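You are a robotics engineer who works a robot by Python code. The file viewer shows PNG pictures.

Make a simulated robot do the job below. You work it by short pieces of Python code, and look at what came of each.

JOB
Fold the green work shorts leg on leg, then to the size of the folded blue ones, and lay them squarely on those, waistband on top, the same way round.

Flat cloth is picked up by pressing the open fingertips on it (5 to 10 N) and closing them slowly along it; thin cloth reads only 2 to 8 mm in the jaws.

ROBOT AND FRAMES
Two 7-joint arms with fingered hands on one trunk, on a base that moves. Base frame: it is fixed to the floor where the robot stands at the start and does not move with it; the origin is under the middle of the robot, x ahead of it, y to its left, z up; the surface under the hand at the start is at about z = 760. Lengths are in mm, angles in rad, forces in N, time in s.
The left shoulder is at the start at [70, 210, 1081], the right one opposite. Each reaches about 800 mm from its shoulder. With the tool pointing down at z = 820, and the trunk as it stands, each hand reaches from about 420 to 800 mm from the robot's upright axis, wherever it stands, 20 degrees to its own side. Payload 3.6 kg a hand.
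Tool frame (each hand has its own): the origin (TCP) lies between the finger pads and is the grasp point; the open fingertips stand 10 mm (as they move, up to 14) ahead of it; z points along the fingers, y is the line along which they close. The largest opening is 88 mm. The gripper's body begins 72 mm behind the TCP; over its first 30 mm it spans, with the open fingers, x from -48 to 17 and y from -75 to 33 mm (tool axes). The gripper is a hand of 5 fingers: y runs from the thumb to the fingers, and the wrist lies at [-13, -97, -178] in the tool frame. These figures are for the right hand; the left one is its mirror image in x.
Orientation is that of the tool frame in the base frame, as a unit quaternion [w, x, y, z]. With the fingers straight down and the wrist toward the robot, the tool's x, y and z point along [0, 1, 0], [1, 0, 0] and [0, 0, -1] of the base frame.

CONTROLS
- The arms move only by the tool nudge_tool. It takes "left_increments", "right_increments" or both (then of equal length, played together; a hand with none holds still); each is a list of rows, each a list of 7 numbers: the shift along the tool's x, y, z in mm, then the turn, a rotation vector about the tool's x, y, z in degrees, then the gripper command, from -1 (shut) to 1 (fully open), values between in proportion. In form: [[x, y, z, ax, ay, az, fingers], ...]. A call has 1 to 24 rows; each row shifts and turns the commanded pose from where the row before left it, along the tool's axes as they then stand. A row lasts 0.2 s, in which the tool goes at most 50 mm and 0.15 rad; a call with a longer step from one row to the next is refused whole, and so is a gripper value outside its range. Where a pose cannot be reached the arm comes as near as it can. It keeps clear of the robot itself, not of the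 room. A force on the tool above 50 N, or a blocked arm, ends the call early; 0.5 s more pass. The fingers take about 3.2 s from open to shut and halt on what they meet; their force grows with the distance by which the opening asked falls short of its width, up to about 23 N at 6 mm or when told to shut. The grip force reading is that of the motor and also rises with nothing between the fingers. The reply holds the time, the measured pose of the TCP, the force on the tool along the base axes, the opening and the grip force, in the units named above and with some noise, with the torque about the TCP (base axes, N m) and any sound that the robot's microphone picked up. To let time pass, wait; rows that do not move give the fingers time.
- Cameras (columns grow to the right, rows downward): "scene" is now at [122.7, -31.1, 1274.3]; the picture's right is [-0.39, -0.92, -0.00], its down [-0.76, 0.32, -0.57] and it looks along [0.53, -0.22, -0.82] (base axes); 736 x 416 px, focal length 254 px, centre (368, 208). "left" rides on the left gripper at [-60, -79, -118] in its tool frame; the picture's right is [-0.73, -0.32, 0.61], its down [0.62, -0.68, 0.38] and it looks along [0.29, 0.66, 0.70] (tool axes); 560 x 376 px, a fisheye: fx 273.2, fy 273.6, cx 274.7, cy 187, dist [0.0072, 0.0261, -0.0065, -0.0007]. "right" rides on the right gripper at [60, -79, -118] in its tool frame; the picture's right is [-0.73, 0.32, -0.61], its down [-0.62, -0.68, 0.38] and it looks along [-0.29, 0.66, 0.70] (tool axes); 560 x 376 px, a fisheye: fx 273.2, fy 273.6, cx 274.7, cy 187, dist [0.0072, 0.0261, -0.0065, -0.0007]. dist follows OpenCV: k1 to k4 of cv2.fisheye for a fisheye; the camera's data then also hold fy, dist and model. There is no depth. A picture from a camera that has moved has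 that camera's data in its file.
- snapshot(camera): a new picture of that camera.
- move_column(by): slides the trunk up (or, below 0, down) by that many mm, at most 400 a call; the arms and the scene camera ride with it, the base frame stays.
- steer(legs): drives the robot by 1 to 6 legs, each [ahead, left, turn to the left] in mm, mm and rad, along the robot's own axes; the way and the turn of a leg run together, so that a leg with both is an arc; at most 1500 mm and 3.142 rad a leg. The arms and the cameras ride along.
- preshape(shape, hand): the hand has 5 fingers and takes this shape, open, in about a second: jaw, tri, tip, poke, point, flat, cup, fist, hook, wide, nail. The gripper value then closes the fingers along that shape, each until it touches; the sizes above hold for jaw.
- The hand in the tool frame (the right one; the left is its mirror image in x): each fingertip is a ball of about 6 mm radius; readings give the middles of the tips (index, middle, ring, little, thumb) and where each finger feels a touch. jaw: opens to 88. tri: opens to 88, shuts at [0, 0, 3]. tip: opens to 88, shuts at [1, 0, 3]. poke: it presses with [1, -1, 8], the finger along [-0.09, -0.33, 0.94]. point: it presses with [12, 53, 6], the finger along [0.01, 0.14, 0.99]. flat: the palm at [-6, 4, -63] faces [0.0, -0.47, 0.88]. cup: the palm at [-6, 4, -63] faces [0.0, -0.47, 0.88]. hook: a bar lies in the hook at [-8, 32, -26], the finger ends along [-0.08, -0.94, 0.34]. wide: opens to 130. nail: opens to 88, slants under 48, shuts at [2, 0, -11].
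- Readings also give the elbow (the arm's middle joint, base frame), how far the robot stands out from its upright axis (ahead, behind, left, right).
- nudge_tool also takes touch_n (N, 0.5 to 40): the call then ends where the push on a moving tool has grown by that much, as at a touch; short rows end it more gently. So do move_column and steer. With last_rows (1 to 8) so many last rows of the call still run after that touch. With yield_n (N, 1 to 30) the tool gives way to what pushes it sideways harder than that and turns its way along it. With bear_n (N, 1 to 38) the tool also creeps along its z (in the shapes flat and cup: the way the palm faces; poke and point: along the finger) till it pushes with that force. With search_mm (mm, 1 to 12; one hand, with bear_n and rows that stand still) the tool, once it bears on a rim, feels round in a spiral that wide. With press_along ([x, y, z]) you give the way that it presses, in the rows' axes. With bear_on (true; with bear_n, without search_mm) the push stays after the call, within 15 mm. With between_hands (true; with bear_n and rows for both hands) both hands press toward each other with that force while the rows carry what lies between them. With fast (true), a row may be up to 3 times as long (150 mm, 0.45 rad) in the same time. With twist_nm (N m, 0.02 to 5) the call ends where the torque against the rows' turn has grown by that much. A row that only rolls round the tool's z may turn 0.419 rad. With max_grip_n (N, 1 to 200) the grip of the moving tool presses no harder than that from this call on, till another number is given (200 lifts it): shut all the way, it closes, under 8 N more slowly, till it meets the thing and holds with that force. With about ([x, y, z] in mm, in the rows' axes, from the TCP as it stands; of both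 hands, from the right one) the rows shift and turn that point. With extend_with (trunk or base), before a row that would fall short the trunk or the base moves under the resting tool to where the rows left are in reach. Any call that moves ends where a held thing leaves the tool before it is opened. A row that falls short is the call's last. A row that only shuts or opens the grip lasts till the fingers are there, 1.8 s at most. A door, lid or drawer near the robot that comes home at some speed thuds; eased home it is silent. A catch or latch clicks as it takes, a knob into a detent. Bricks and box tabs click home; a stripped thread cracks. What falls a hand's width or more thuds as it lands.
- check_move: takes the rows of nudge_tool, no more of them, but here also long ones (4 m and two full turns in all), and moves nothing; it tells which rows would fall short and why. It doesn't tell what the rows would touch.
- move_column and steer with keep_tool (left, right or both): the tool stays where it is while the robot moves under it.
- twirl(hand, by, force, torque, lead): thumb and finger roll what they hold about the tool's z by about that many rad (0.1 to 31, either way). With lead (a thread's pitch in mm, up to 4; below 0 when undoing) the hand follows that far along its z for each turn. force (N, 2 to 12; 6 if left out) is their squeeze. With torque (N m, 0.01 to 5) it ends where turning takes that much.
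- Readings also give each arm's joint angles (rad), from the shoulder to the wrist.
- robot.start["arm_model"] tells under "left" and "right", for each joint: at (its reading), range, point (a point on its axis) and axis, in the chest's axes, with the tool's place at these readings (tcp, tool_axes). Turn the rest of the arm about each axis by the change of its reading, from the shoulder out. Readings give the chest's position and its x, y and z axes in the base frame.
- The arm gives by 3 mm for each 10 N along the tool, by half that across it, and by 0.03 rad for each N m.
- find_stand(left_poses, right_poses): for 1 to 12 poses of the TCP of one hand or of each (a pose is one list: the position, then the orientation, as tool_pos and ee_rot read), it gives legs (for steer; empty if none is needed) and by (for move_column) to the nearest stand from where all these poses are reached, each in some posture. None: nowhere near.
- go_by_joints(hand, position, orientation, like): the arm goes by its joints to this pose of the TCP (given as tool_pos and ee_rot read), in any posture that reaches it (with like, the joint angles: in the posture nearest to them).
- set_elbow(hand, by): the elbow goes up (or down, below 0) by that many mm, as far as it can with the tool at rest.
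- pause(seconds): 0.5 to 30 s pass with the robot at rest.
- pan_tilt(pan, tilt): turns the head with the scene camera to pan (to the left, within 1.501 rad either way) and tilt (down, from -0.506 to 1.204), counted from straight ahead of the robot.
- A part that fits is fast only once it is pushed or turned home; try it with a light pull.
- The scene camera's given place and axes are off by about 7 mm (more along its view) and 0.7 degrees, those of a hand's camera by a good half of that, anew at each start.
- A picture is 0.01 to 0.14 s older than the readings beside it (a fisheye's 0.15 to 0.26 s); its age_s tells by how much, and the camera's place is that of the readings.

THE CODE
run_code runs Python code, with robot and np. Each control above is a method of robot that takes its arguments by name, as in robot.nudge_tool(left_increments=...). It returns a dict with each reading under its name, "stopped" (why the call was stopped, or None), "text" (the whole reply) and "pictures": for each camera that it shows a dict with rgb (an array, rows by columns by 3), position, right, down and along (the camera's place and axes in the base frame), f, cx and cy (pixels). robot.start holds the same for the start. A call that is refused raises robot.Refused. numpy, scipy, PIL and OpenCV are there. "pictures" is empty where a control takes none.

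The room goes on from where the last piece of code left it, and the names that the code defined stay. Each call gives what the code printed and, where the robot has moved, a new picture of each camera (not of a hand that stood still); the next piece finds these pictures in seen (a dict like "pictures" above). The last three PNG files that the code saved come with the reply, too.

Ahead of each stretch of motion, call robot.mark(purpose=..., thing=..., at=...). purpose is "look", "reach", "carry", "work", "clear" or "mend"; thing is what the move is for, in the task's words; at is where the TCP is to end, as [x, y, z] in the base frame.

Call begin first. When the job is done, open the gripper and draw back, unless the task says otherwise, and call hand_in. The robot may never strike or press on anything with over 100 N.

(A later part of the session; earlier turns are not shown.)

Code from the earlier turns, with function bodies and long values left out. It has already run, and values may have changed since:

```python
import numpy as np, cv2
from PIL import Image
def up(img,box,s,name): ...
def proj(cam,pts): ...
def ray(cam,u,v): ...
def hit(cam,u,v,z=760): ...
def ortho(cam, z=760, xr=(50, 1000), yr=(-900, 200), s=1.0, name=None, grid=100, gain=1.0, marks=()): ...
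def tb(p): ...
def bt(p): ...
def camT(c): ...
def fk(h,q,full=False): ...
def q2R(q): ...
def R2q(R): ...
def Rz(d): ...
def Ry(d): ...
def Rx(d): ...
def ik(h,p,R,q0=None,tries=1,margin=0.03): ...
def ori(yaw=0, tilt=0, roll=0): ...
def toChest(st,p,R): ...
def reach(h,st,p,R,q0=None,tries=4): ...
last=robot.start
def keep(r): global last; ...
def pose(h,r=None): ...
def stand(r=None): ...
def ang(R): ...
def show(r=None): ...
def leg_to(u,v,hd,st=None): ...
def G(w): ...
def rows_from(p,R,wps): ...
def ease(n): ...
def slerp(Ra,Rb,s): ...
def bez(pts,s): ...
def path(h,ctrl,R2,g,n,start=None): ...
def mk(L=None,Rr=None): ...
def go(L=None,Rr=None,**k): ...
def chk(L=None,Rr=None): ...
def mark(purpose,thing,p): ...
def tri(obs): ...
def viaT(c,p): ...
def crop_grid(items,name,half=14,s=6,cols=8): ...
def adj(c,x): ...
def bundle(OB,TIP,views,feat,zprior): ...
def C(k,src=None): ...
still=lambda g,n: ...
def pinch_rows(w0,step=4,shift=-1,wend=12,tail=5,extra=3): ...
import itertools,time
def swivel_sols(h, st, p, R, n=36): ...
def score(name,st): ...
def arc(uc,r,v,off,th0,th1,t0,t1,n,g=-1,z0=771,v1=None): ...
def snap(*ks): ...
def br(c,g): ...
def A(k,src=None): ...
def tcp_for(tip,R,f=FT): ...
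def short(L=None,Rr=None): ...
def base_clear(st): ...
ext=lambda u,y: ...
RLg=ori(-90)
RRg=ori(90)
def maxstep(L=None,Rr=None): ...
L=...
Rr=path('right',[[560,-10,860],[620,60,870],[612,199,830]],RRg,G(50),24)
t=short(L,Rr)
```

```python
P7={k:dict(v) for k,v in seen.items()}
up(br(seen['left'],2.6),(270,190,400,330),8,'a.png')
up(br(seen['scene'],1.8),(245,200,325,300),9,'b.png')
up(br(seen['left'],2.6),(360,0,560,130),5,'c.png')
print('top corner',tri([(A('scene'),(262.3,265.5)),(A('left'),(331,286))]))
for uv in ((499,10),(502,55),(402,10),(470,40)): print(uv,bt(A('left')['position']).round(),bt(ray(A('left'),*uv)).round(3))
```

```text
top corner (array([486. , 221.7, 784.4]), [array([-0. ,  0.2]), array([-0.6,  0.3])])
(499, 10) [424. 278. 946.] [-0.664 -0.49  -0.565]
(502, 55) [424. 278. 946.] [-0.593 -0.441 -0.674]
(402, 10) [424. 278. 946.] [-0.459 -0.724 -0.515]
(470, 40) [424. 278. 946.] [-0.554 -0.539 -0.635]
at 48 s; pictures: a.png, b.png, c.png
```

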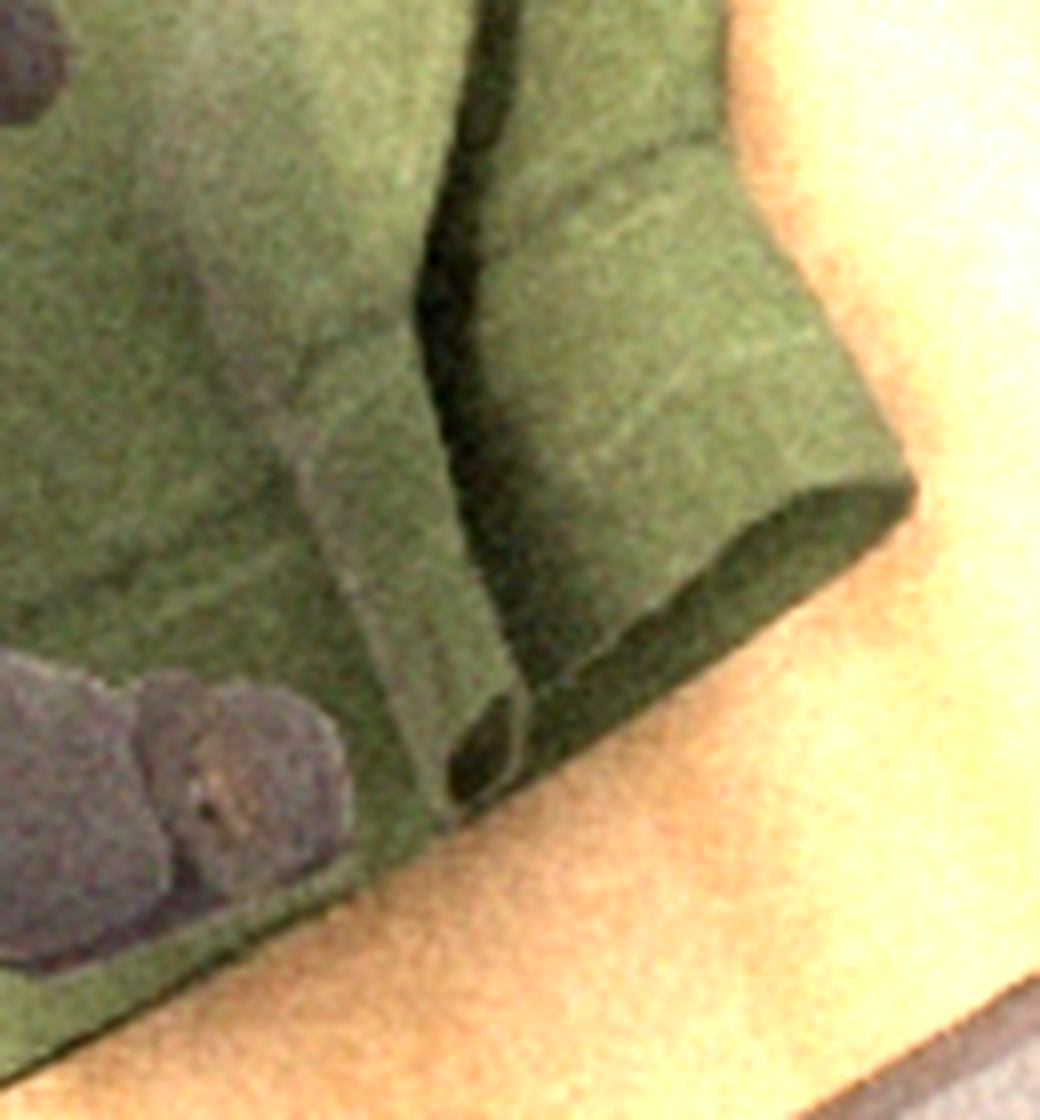

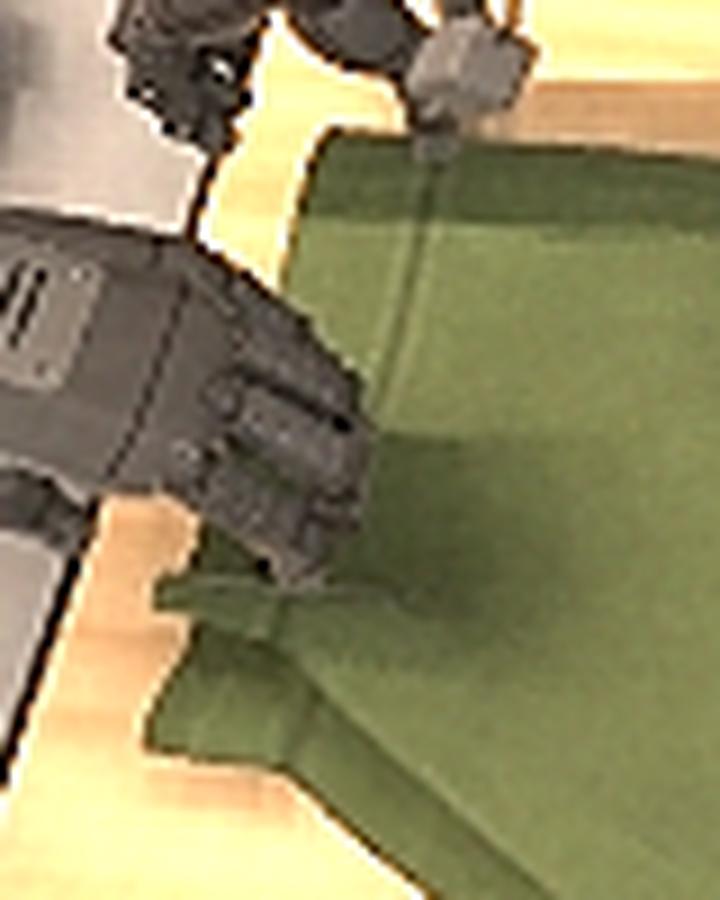

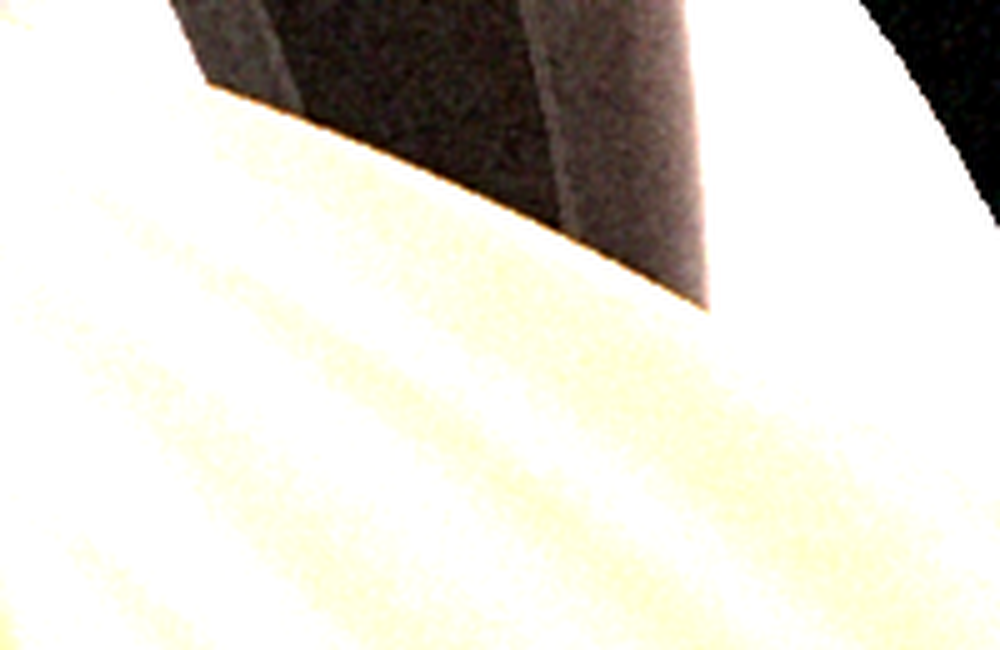

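```python
L=path('left',[[510,201,815],[510,201,779]],Rx(-2)@RLg,G(50),6); Rr=path('right',[[615,201,815],[615,201,779]],Rx(-2)@RRg,G(50),6)
t=short(L,Rr); print(t)
if 'short' not in t:
    go(L,Rr)
    r=keep(robot.nudge_tool(left_increments=still(G(50),6),right_increments=still(G(50),6),bear_n=7)); show()
    Q=snap(); Image.fromarray(np.hstack([br(Q['left'],2.4),br(Q['right'],1.8)])).resize((1680,564)).save('a.png')
    print({k:v for k,v in r.items() if 'touch' in k or 'fingertips' in k})
```

```text
every row is in reach
t 49.3 stopped None stand [ 137.3  -86.    26.9 1192.3]
  left [510.2 200.8 779.1] ypr [-90.    1.8  -0. ] F [0.1 0.3 0.4] w 49.8 gf 0.2 q [ 1.19  0.56 -1.74  1.31  2.09 -1.01 -1.59] elb [ 267.  368. 1086.]
  right [615.6 200.1 779.2] ypr [89.8 -1.9 -0.3] F [ 0.  -0.6  0.6] w 49.8 gf 0.1 q [ 1.25  0.22 -1.85  1.13  1.53 -0.52 -0.19] elb [ 567. -150. 1089.]
t 51.2 stopped None stand [ 137.3  -86.    26.9 1192.4]
  left [510.4 200.7 772.4] ypr [-90.    2.2   0.3] F [-0.9  0.8  7.3] w 49.4 gf 0.0 q [ 1.17  0.55 -1.73  1.28  2.1  -1.01 -1.62] elb [ 267.  365. 1080.]
  right [615.1 200.3 772.4] ypr [89.8 -2.3 -0.3] F [0.3 0.  5.6] w 49.8 gf 0.1 q [ 1.23  0.2  -1.84  1.09  1.54 -0.53 -0.22] elb [ 564. -146. 1084.]
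{'left_fingertips': [[-5.6, 30.5, 3.0], [9.1, 31.1, 2.8], [23.2, 31.8, -0.8], [34.5, 33.8, -10.2], [0.5, -32.1, 2.7]], 'right_fingertips': [[4.7, 31.4, 3.5], [-8.7, 31.0, 3.2], [-23.1, 31.6, -0.1], [-35.4, 33.2, -10.4], [0.3, -31.0, 3.0]]}
at 51 s; pictures: scene, right, left, a.png
```

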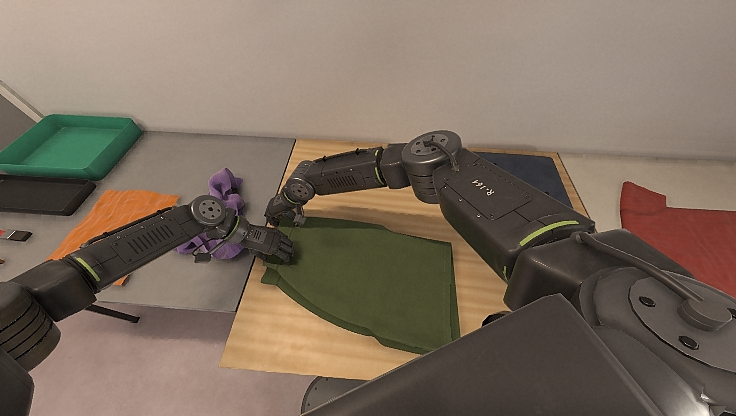

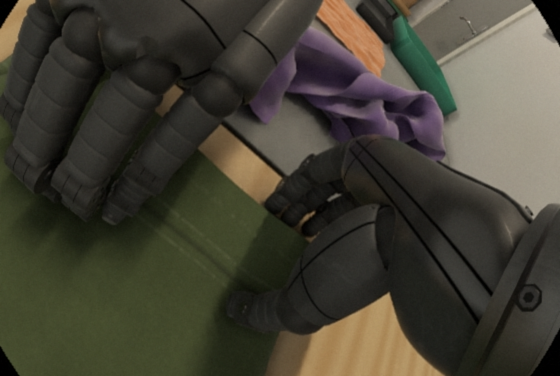

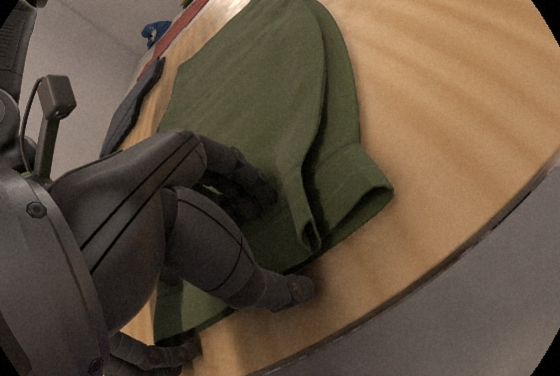

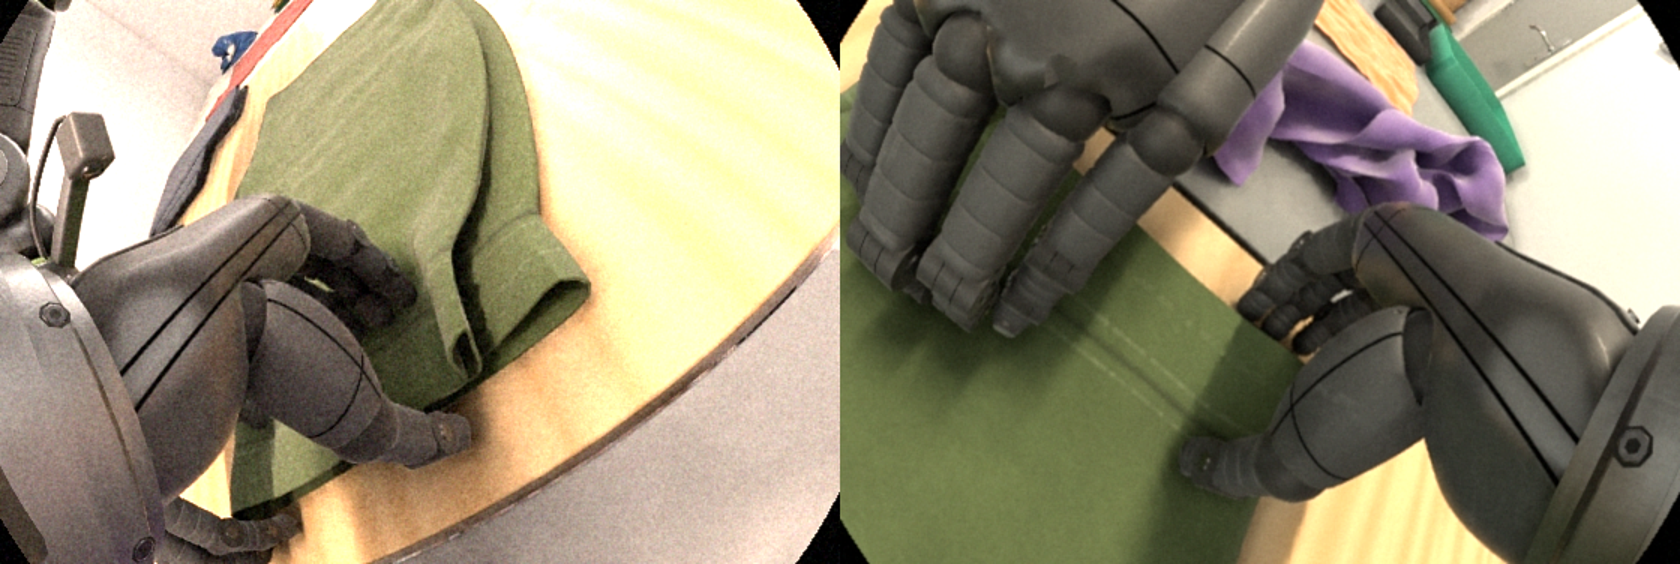

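```python
rl=pinch_rows(50,shift=1.0,extra=2); rr=pinch_rows(50,shift=-1.35,extra=2)
r=keep(robot.nudge_tool(left_increments=rl,right_increments=rr,bear_n=7)); show()
print({k:v for k,v in r.items() if 'touch' in k or 'fingertips' in k})
Q=snap(); Image.fromarray(np.hstack([br(Q['left'],2.4),br(Q['right'],1.8)])).resize((1680,564)).save('a.png')
up(br(Q['left'],2.6),(200,170,400,350),6,'b.png')
ortho(C('scene',Q),z=768,xr=(280,720),yr=(-320,300),s=2,name='c.png',grid=50,gain=1.4);
```

```text
t 54.8 stopped None stand [ 137.3  -86.    26.9 1192.3]
  left [511.3 180.  774. ] ypr [-90.    1.9   0.2] F [2.9 0.9 6.8] w 8.0 gf 23.1 q [ 1.17  0.53 -1.74  1.32  2.07 -0.98 -1.55] elb [ 272.  360. 1079.]
  right [613.5 173.6 771.6] ypr [90.  -1.9 -0.2] F [-4.8 -0.9  6.6] w 5.7 gf 23.1 q [ 1.24  0.3  -1.86  1.22  1.48 -0.5  -0.16] elb [ 573. -174. 1087.]
{'left_fingertips': [[-2.3, 12.7, 2.8], [9.5, 10.8, 2.6], [23.7, 6.6, 1.2], [35.8, 7.7, -9.6], [-0.1, -1.6, -1.2]], 'right_fingertips': [[2.0, 9.8, 2.7], [-10.3, 9.2, 3.6], [-24.3, 5.9, 1.4], [-36.1, 5.5, -10.0], [-2.0, 2.9, -1.7]]}
at 55 s; pictures: scene, right, left, a.png, b.png, c.png
```

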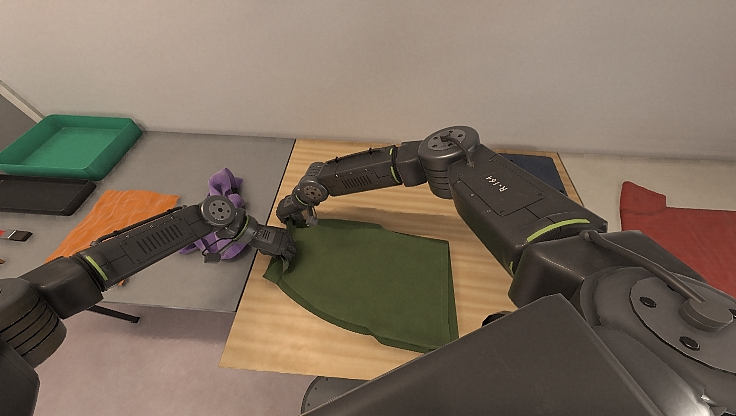

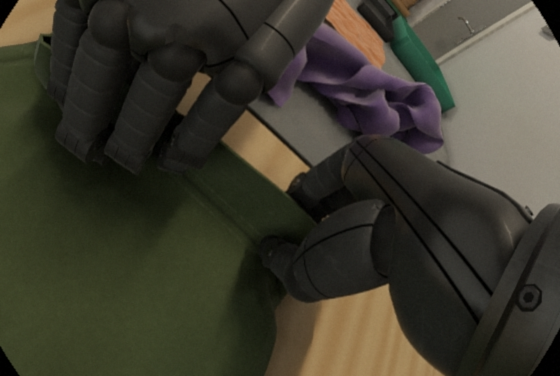

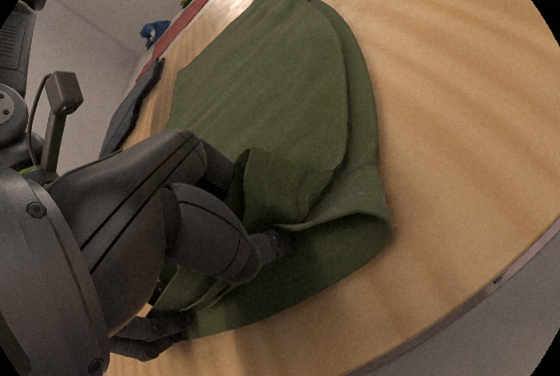

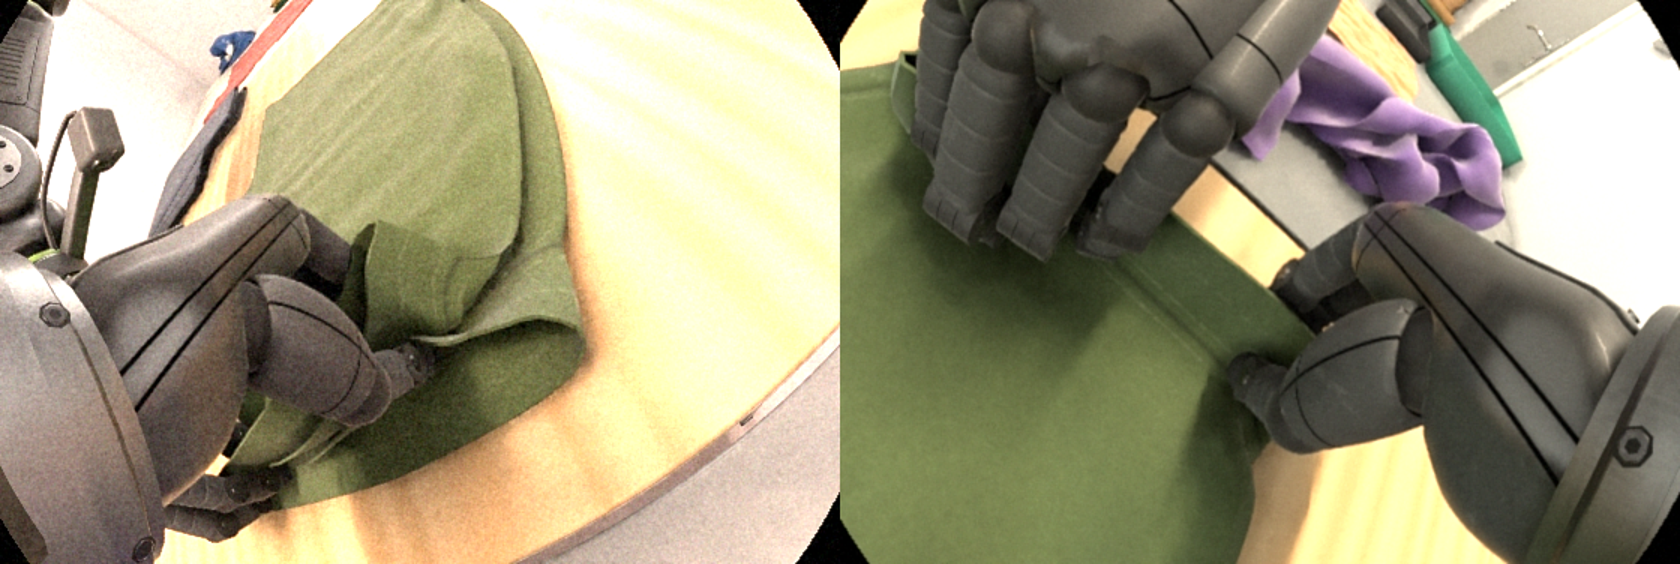

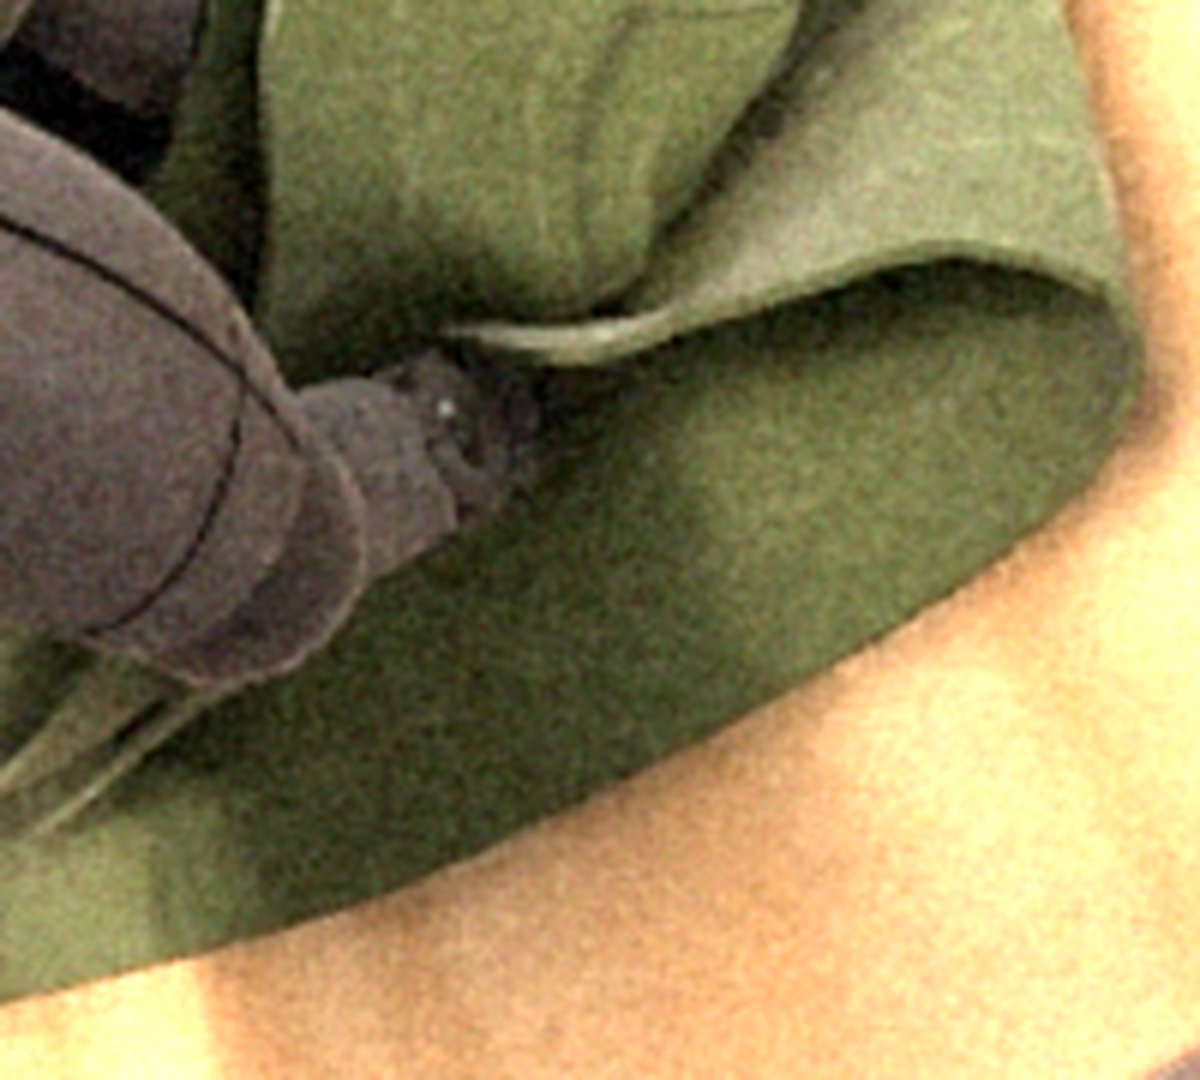

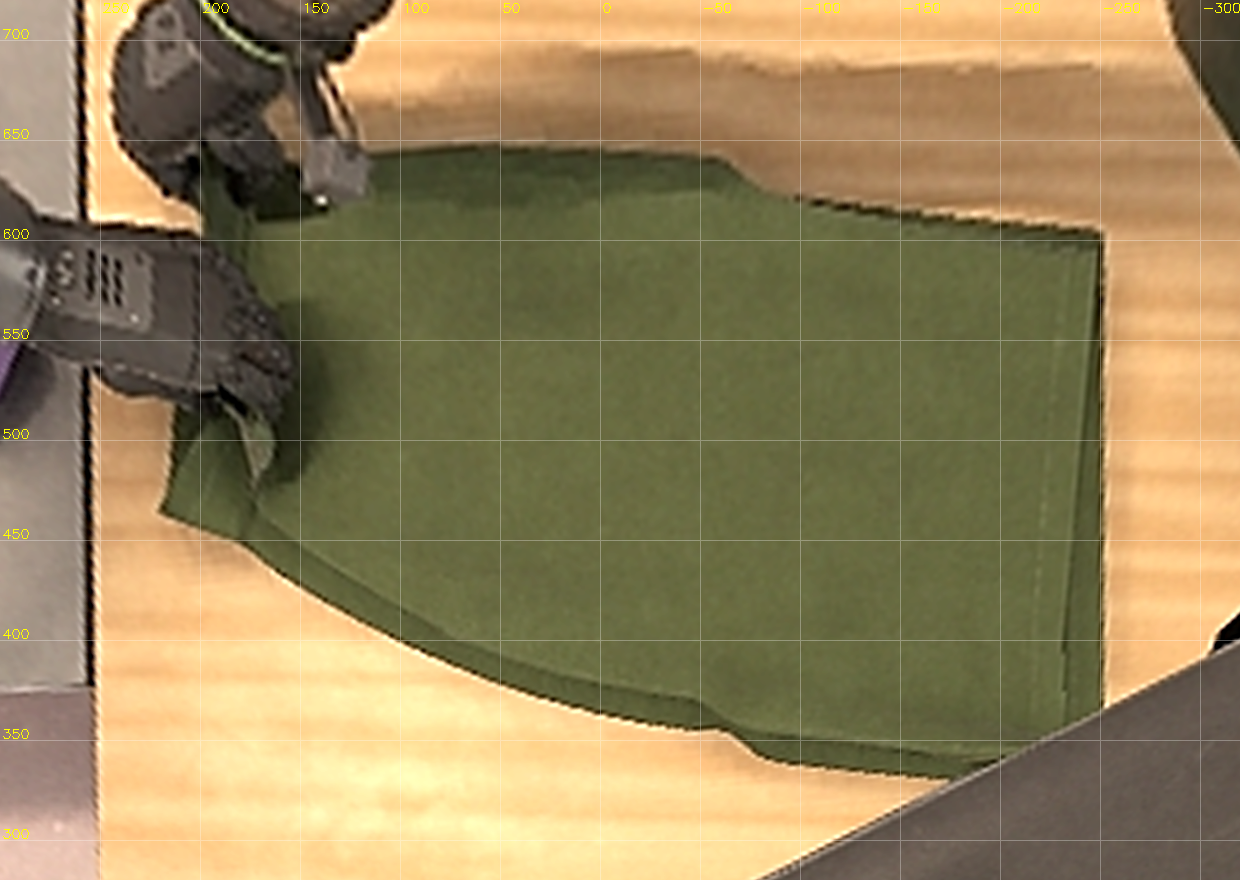

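```python
mark('work','green work shorts: fold the waist over the legs',[613,-308,797])
def arc2(u,vc,r,off,Rg,th0,th1,t0,t1,n,g=-1,z0=774,u1=None):
    out=[]
    for s in ease(n):
        th=np.radians(th0+(th1-th0)*s); rho=r*(1-0.11*np.sin(2*th)**2)*(1-0.05*np.sin(th))
        out.append((np.array([u if u1 is None else u+(u1-u)*s,vc+rho*np.cos(th)+off,z0+rho*np.sin(th)]),Rx(t0+(t1-t0)*s)@Rg,g))
    return out
L=arc2(511,-65,240,5,RLg,0,86,-2,12,18); Rr=arc2(613,-65,240,-1.5,RRg,0,86,-2,12,18)
t=short(L,Rr); print(t,maxstep(L,Rr),L[-1][0])
if 'short' not in t:
    r=go(L,Rr); Q=snap()
    up(br(Q['scene'],1.6),(230,130,490,360),4,'a.png')
    Image.fromarray(np.hstack([br(Q['left'],2.2),br(Q['right'],1.8)])).resize((1680,564)).save('b.png')
```

```text
every row is in reach [(18, 22.6, 0.017), (18, 22.6, 0.017)] [ 511.          -44.12737544 1000.98910652]
t 59.0 stopped None stand [ 137.3  -86.    26.9 1192.8]
  left [511.3 -45.  997.6] ypr [-90.  -12.   -0.4] F [ 4.3  0.4 -0.3] w 6.1 gf 22.8 q [ 1.73  0.08 -1.73  1.72  1.92 -1.01 -0.5 ] elb [ 376.  264. 1238.]
  right [613.4 -51.8 997.6] ypr [89.9 11.7 -0.1] F [-5.3 -0.  -1.3] w 1.1 gf 22.9 q [ 1.54  1.31 -1.68  2.14  1.81 -0.65 -0.43] elb [ 520. -454. 1187.]
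at 59 s; pictures: scene, right, left, a.png, b.png
```

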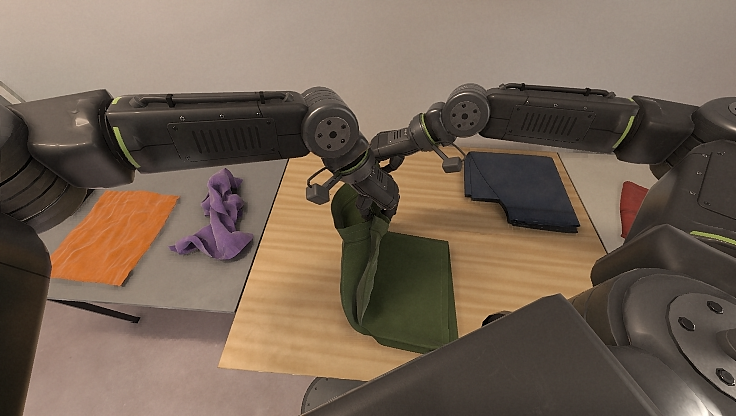

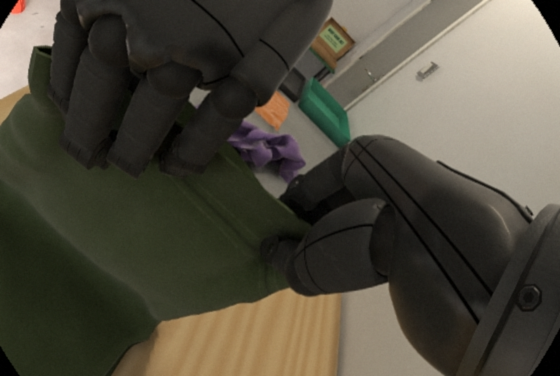

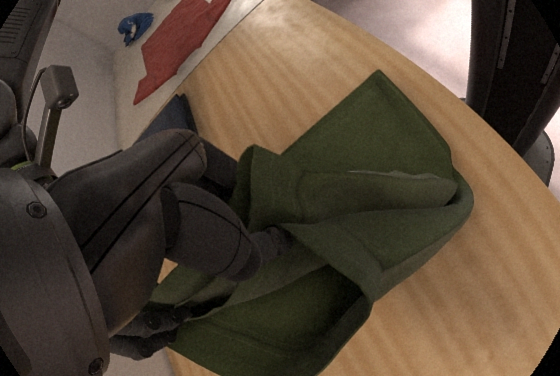

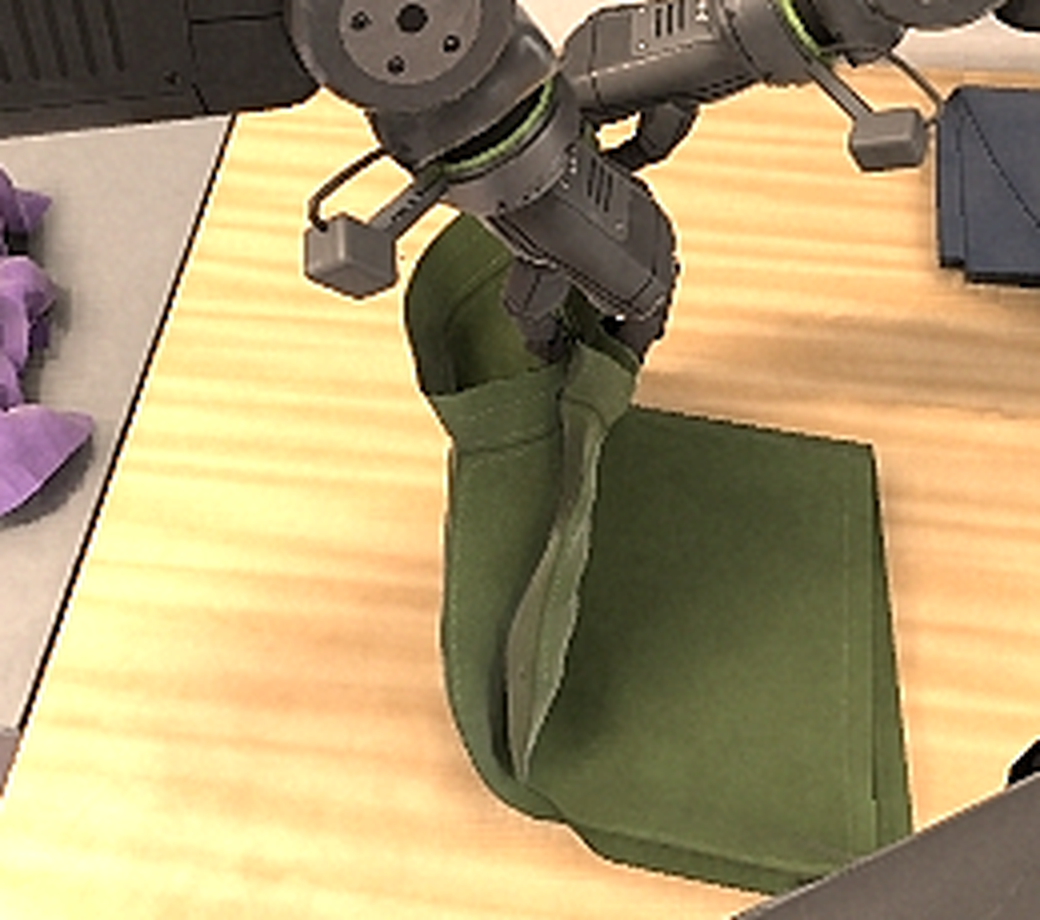

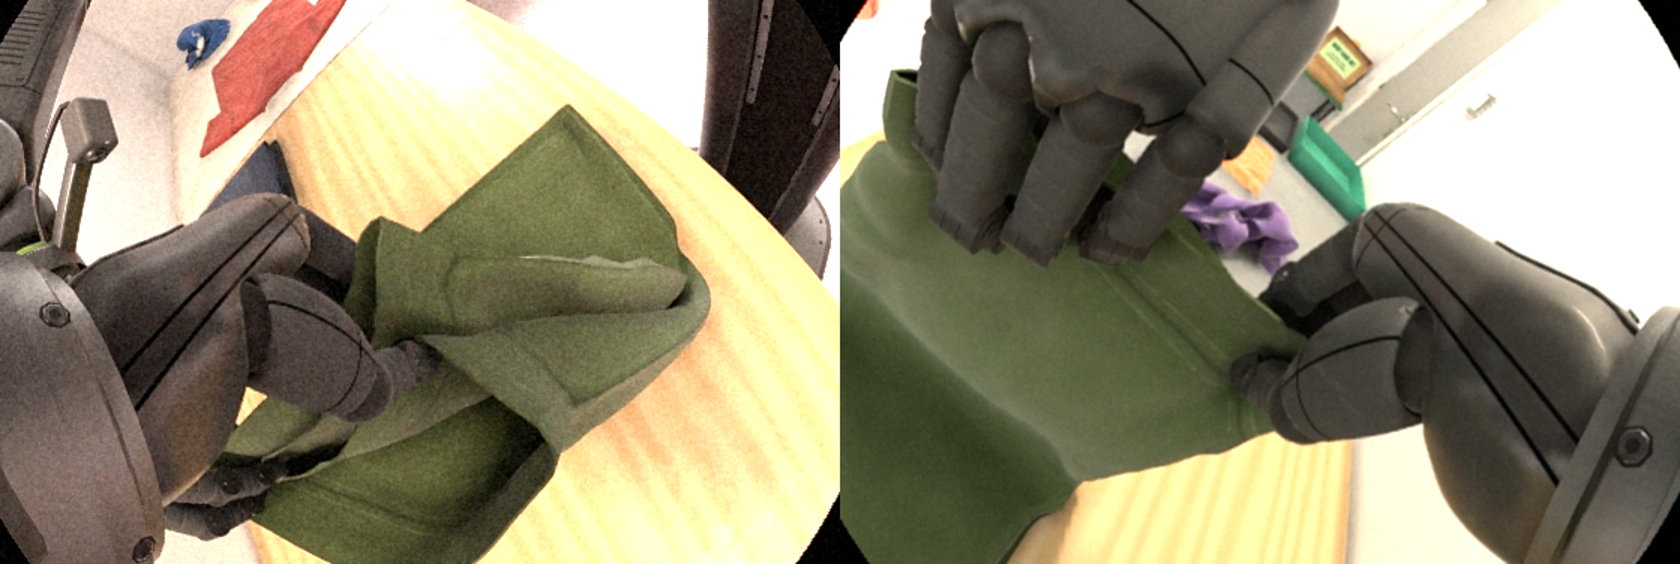

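```python
P8={k:dict(v) for k,v in seen.items()}
def match(ca,uv,cb,poly):
    best=None
    poly=np.array(poly,float)
    for a,b in zip(poly[:-1],poly[1:]):
        for s in np.linspace(0,1,30):
            p,e=tri([(ca,uv),(cb,a+(b-a)*s)]); err=np.linalg.norm(np.concatenate(e))
            if best is None or err<best[0]: best=(round(float(err),1),p)
    return best
inner=[(305,173),(350,171),(390,173),(425,175),(450,181),(456,190)]
for uv in ((380.5,238),(377,265),(373,290),(366,310),(361,324)):
    print(uv,match(A('scene'),uv,A('left'),inner))
outer=[(384,272),(420,245),(455,217),(472,195)]
for uv in ((343.5,243),(342,265),(341,290),(347,315)):
    print('outer',uv,match(A('scene'),uv,A('left'),outer))
print(last['left_fingertips'],last['right_fingertips'])
ortho(C('scene'),z=766,xr=(280,720),yr=(-320,100),s=2,name='a.png',grid=50,gain=1.4);
sets={'top':[('left',[511,-45,998],Rx(12)@ori(-90)),('right',[613,-52,998],Rx(12)@ori(90))],
 'mid':[('left',[511,-210,925],Rx(22)@ori(-90)),('right',[613,-216,925],Rx(22)@ori(90))],
 'end':[('left',[511,-302,797],Rx(30)@ori(-90)),('right',[613,-308,797],Rx(30)@ori(90))],
 'out':[('left',[511,-380,830],Rx(10)@ori(-90)),('right',[613,-380,830],Rx(10)@ori(90))],
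 's3start':[('left',[385,-100,775],ori(70)),('right',[595,-100,775],ori(90))]}
grid=[s for s in itertools.product([80,120,160,200],[-400,-360,-320,-280,-240],[0,8,15,22,27],[1193]) if base_clear(s)>30]
res={n:{s:round(float(score(n,s)),2) for s in grid} for n in sets}
for grp in (('top','mid','end','out'),('top','mid','end','out','s3start')):
    print(grp,sorted([(min(res[a][s] for a in grp),s) for s in grid],reverse=True)[:10])
```

```text
(380.5, 238) (0.2, array([476.4, -65.7, 994.9]))
(377, 265) (0.3, array([448.6, -63.3, 942. ]))
(373, 290) (0.1, array([419.5, -58.9, 884.7]))
(366, 310) (0.0, array([392. , -47.4, 836.9]))
(361, 324) (0.0, array([375. , -37.6, 778.5]))
outer (343.5, 243) (0.1, array([ 4.702e+02, -7.000e-01,  9.773e+02]))
outer (342, 265) (0.1, array([435.1,  -1.7, 961.7]))
outer (341, 290) (3.9, array([401.8,  -4.7, 930.1]))
outer (347, 315) (2.2, array([378.9, -12.1, 841.1]))
[[-4.3, 10.7, 4.4], [9.5, 10.8, 2.6], [23.5, 6.7, 0.3], [36.6, 6.2, -10.3], [-2.1, -2.0, 0.6]] [[5.2, 8.5, 4.1], [-9.7, 10.2, 4.0], [-23.4, 3.0, 1.4], [-36.2, 3.2, -10.2], [-2.0, 4.1, -2.1]]
('top', 'mid', 'end', 'out') [(0.43, (200, -360, 15, 1193)), (0.41, (160, -360, 15, 1193)), (0.4, (200, -320, 8, 1193)), (0.39, (160, -400, 22, 1193)), (0.38, (160, -320, 8, 1193)), (0.38, (120, -360, 15, 1193)), (0.34, (200, -280, 0, 1193)), (0.34, (160, -240, 0, 1193)), (0.34, (120, -400, 22, 1193)), (0.33, (120, -240, 0, 1193))]
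('top', 'mid', 'end', 'out', 's3start') [(0.3, (120, -400, 22, 1193)), (0.28, (120, -360, 15, 1193)), (0.27, (120, -400, 27, 1193)), (0.26, (160, -400, 27, 1193)), (0.26, (120, -320, 8, 1193)), (0.23, (160, -400, 22, 1193)), (0.23, (120, -360, 22, 1193)), (0.22, (160, -360, 15, 1193)), (0.21, (160, -360, 22, 1193)), (0.21, (80, -320, 15, 1193))]
at 59 s; pictures: a.png
```

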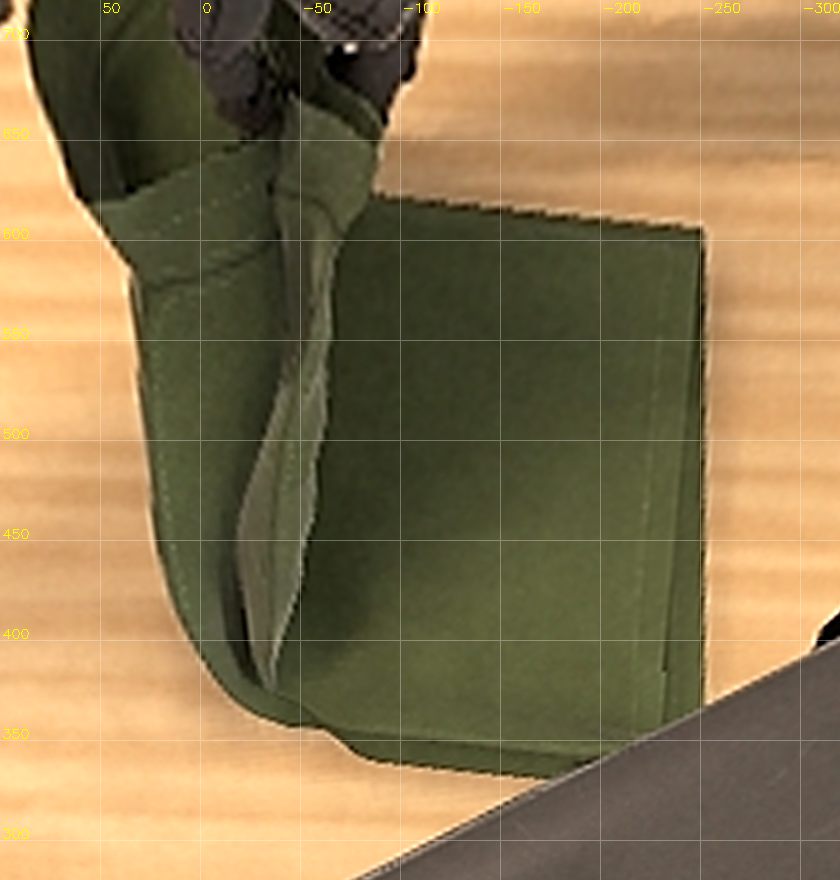

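```python
L=path('left',[[512.5,-70,1000]],Rx(14)@RLg,-1,3); Rr=path('right',[[610,-76.5,1000]],Rx(14)@RRg,-1,3)
go(L,Rr)
keep(robot.steer(legs=[leg_to(140,-350,15)],keep_tool='both')); show()
L=arc2(512.5,-65,240,4,RLg,93,166,14,30,18); Rr=arc2(610,-65,240,-2.5,RRg,93,166,14,30,18)
print(short(L+[([512,-302,797],Rx(30)@RLg,-1),([512,-380,830],Rx(20)@RLg,0)],Rr+[([610,-308,797],Rx(30)@RRg,-1),([610,-380,830],Rx(20)@RRg,0)]),L[-1][0])
```

```text
t 61.1 stopped None stand [ 137.3  -86.    26.9 1192.8]
  left [511.7 -69.9 999.6] ypr [-90.3 -14.1   0.4] F [ 1.2  0.3 -0.6] w 6.1 gf 23.2 q [ 1.75 -0.01 -1.73  1.68  1.9  -1.02 -0.45] elb [ 387.  238. 1244.]
  right [ 610.8  -76.9 1000.5] ypr [89.9 14.   0.2] F [-2.2  0.7 -1.3] w 1.1 gf 23.0 q [ 1.51  1.41 -1.65  2.17  1.92 -0.65 -0.58] elb [ 497. -477. 1186.]
t 67.2 stopped None stand [ 136.9 -350.2   14.9 1192.7]
  left [509.1 -65.6 999.8] ypr [-90.1 -13.8  -0. ] F [ 1.9 -0.2 -0.9] w 6.1 gf 22.7 q [ 1.76  0.96 -1.79  1.94  1.97 -1.22 -0.95] elb [ 277.  148. 1224.]
  right [ 608.7  -72.9 1000.6] ypr [90.2 14.1  0.1] F [-2.   0.8 -1.2] w 1.1 gf 23.0 q [ 1.55  0.23 -1.67  1.45  1.69 -0.57 -0.17] elb [ 564. -498. 1183.]
every row is in reach [ 512.5        -285.47662245  829.96830796]
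at 67 s; pictures: scene, right, left
```

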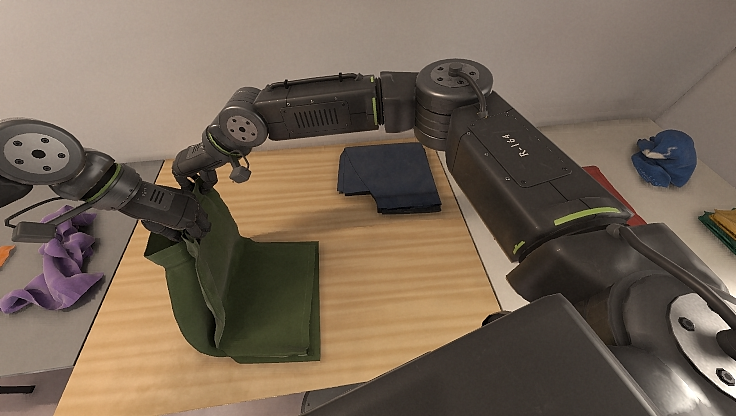

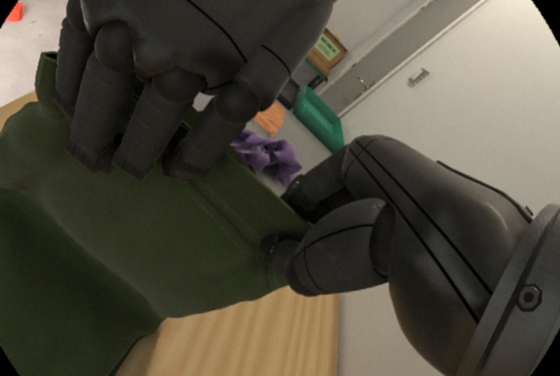

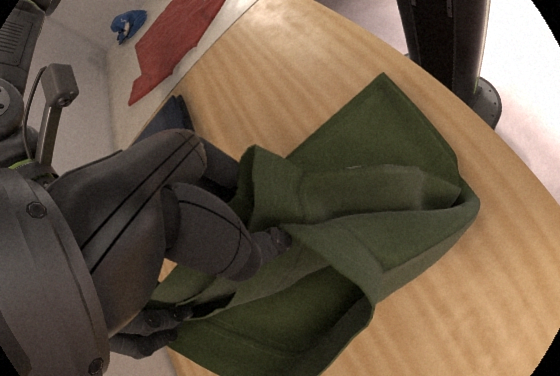

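```python
up(br(seen['scene'],1.7),(130,170,340,380),5,'a.png')
r=go(L,Rr); Q=snap()
up(br(Q['scene'],1.7),(170,190,420,390),5,'b.png')
ortho(C('scene',Q),z=772,xr=(280,720),yr=(-420,60),s=2,name='c.png',grid=50,gain=1.4);
```

```text
t 72.2 stopped None stand [ 136.8 -350.1   14.9 1193. ]
  left [ 512.9 -287.3  830. ] ypr [-89.9 -29.8   0.1] F [ 0.8  0.9 -1. ] w 5.7 gf 22.7 q [ 1.5   0.13 -2.01  1.71  1.45 -1.02 -0.21] elb [ 443.  -40. 1159.]
  right [ 610.4 -292.7  830.1] ypr [90.1 30.2 -0.1] F [-0.5  0.7 -0.5] w 0.4 gf 22.6 q [ 0.72  0.83 -1.23  1.65  2.2  -0.5  -1.39] elb [ 464. -696. 1028.]
at 72 s; pictures: scene, right, left, a.png, b.png, c.png
```

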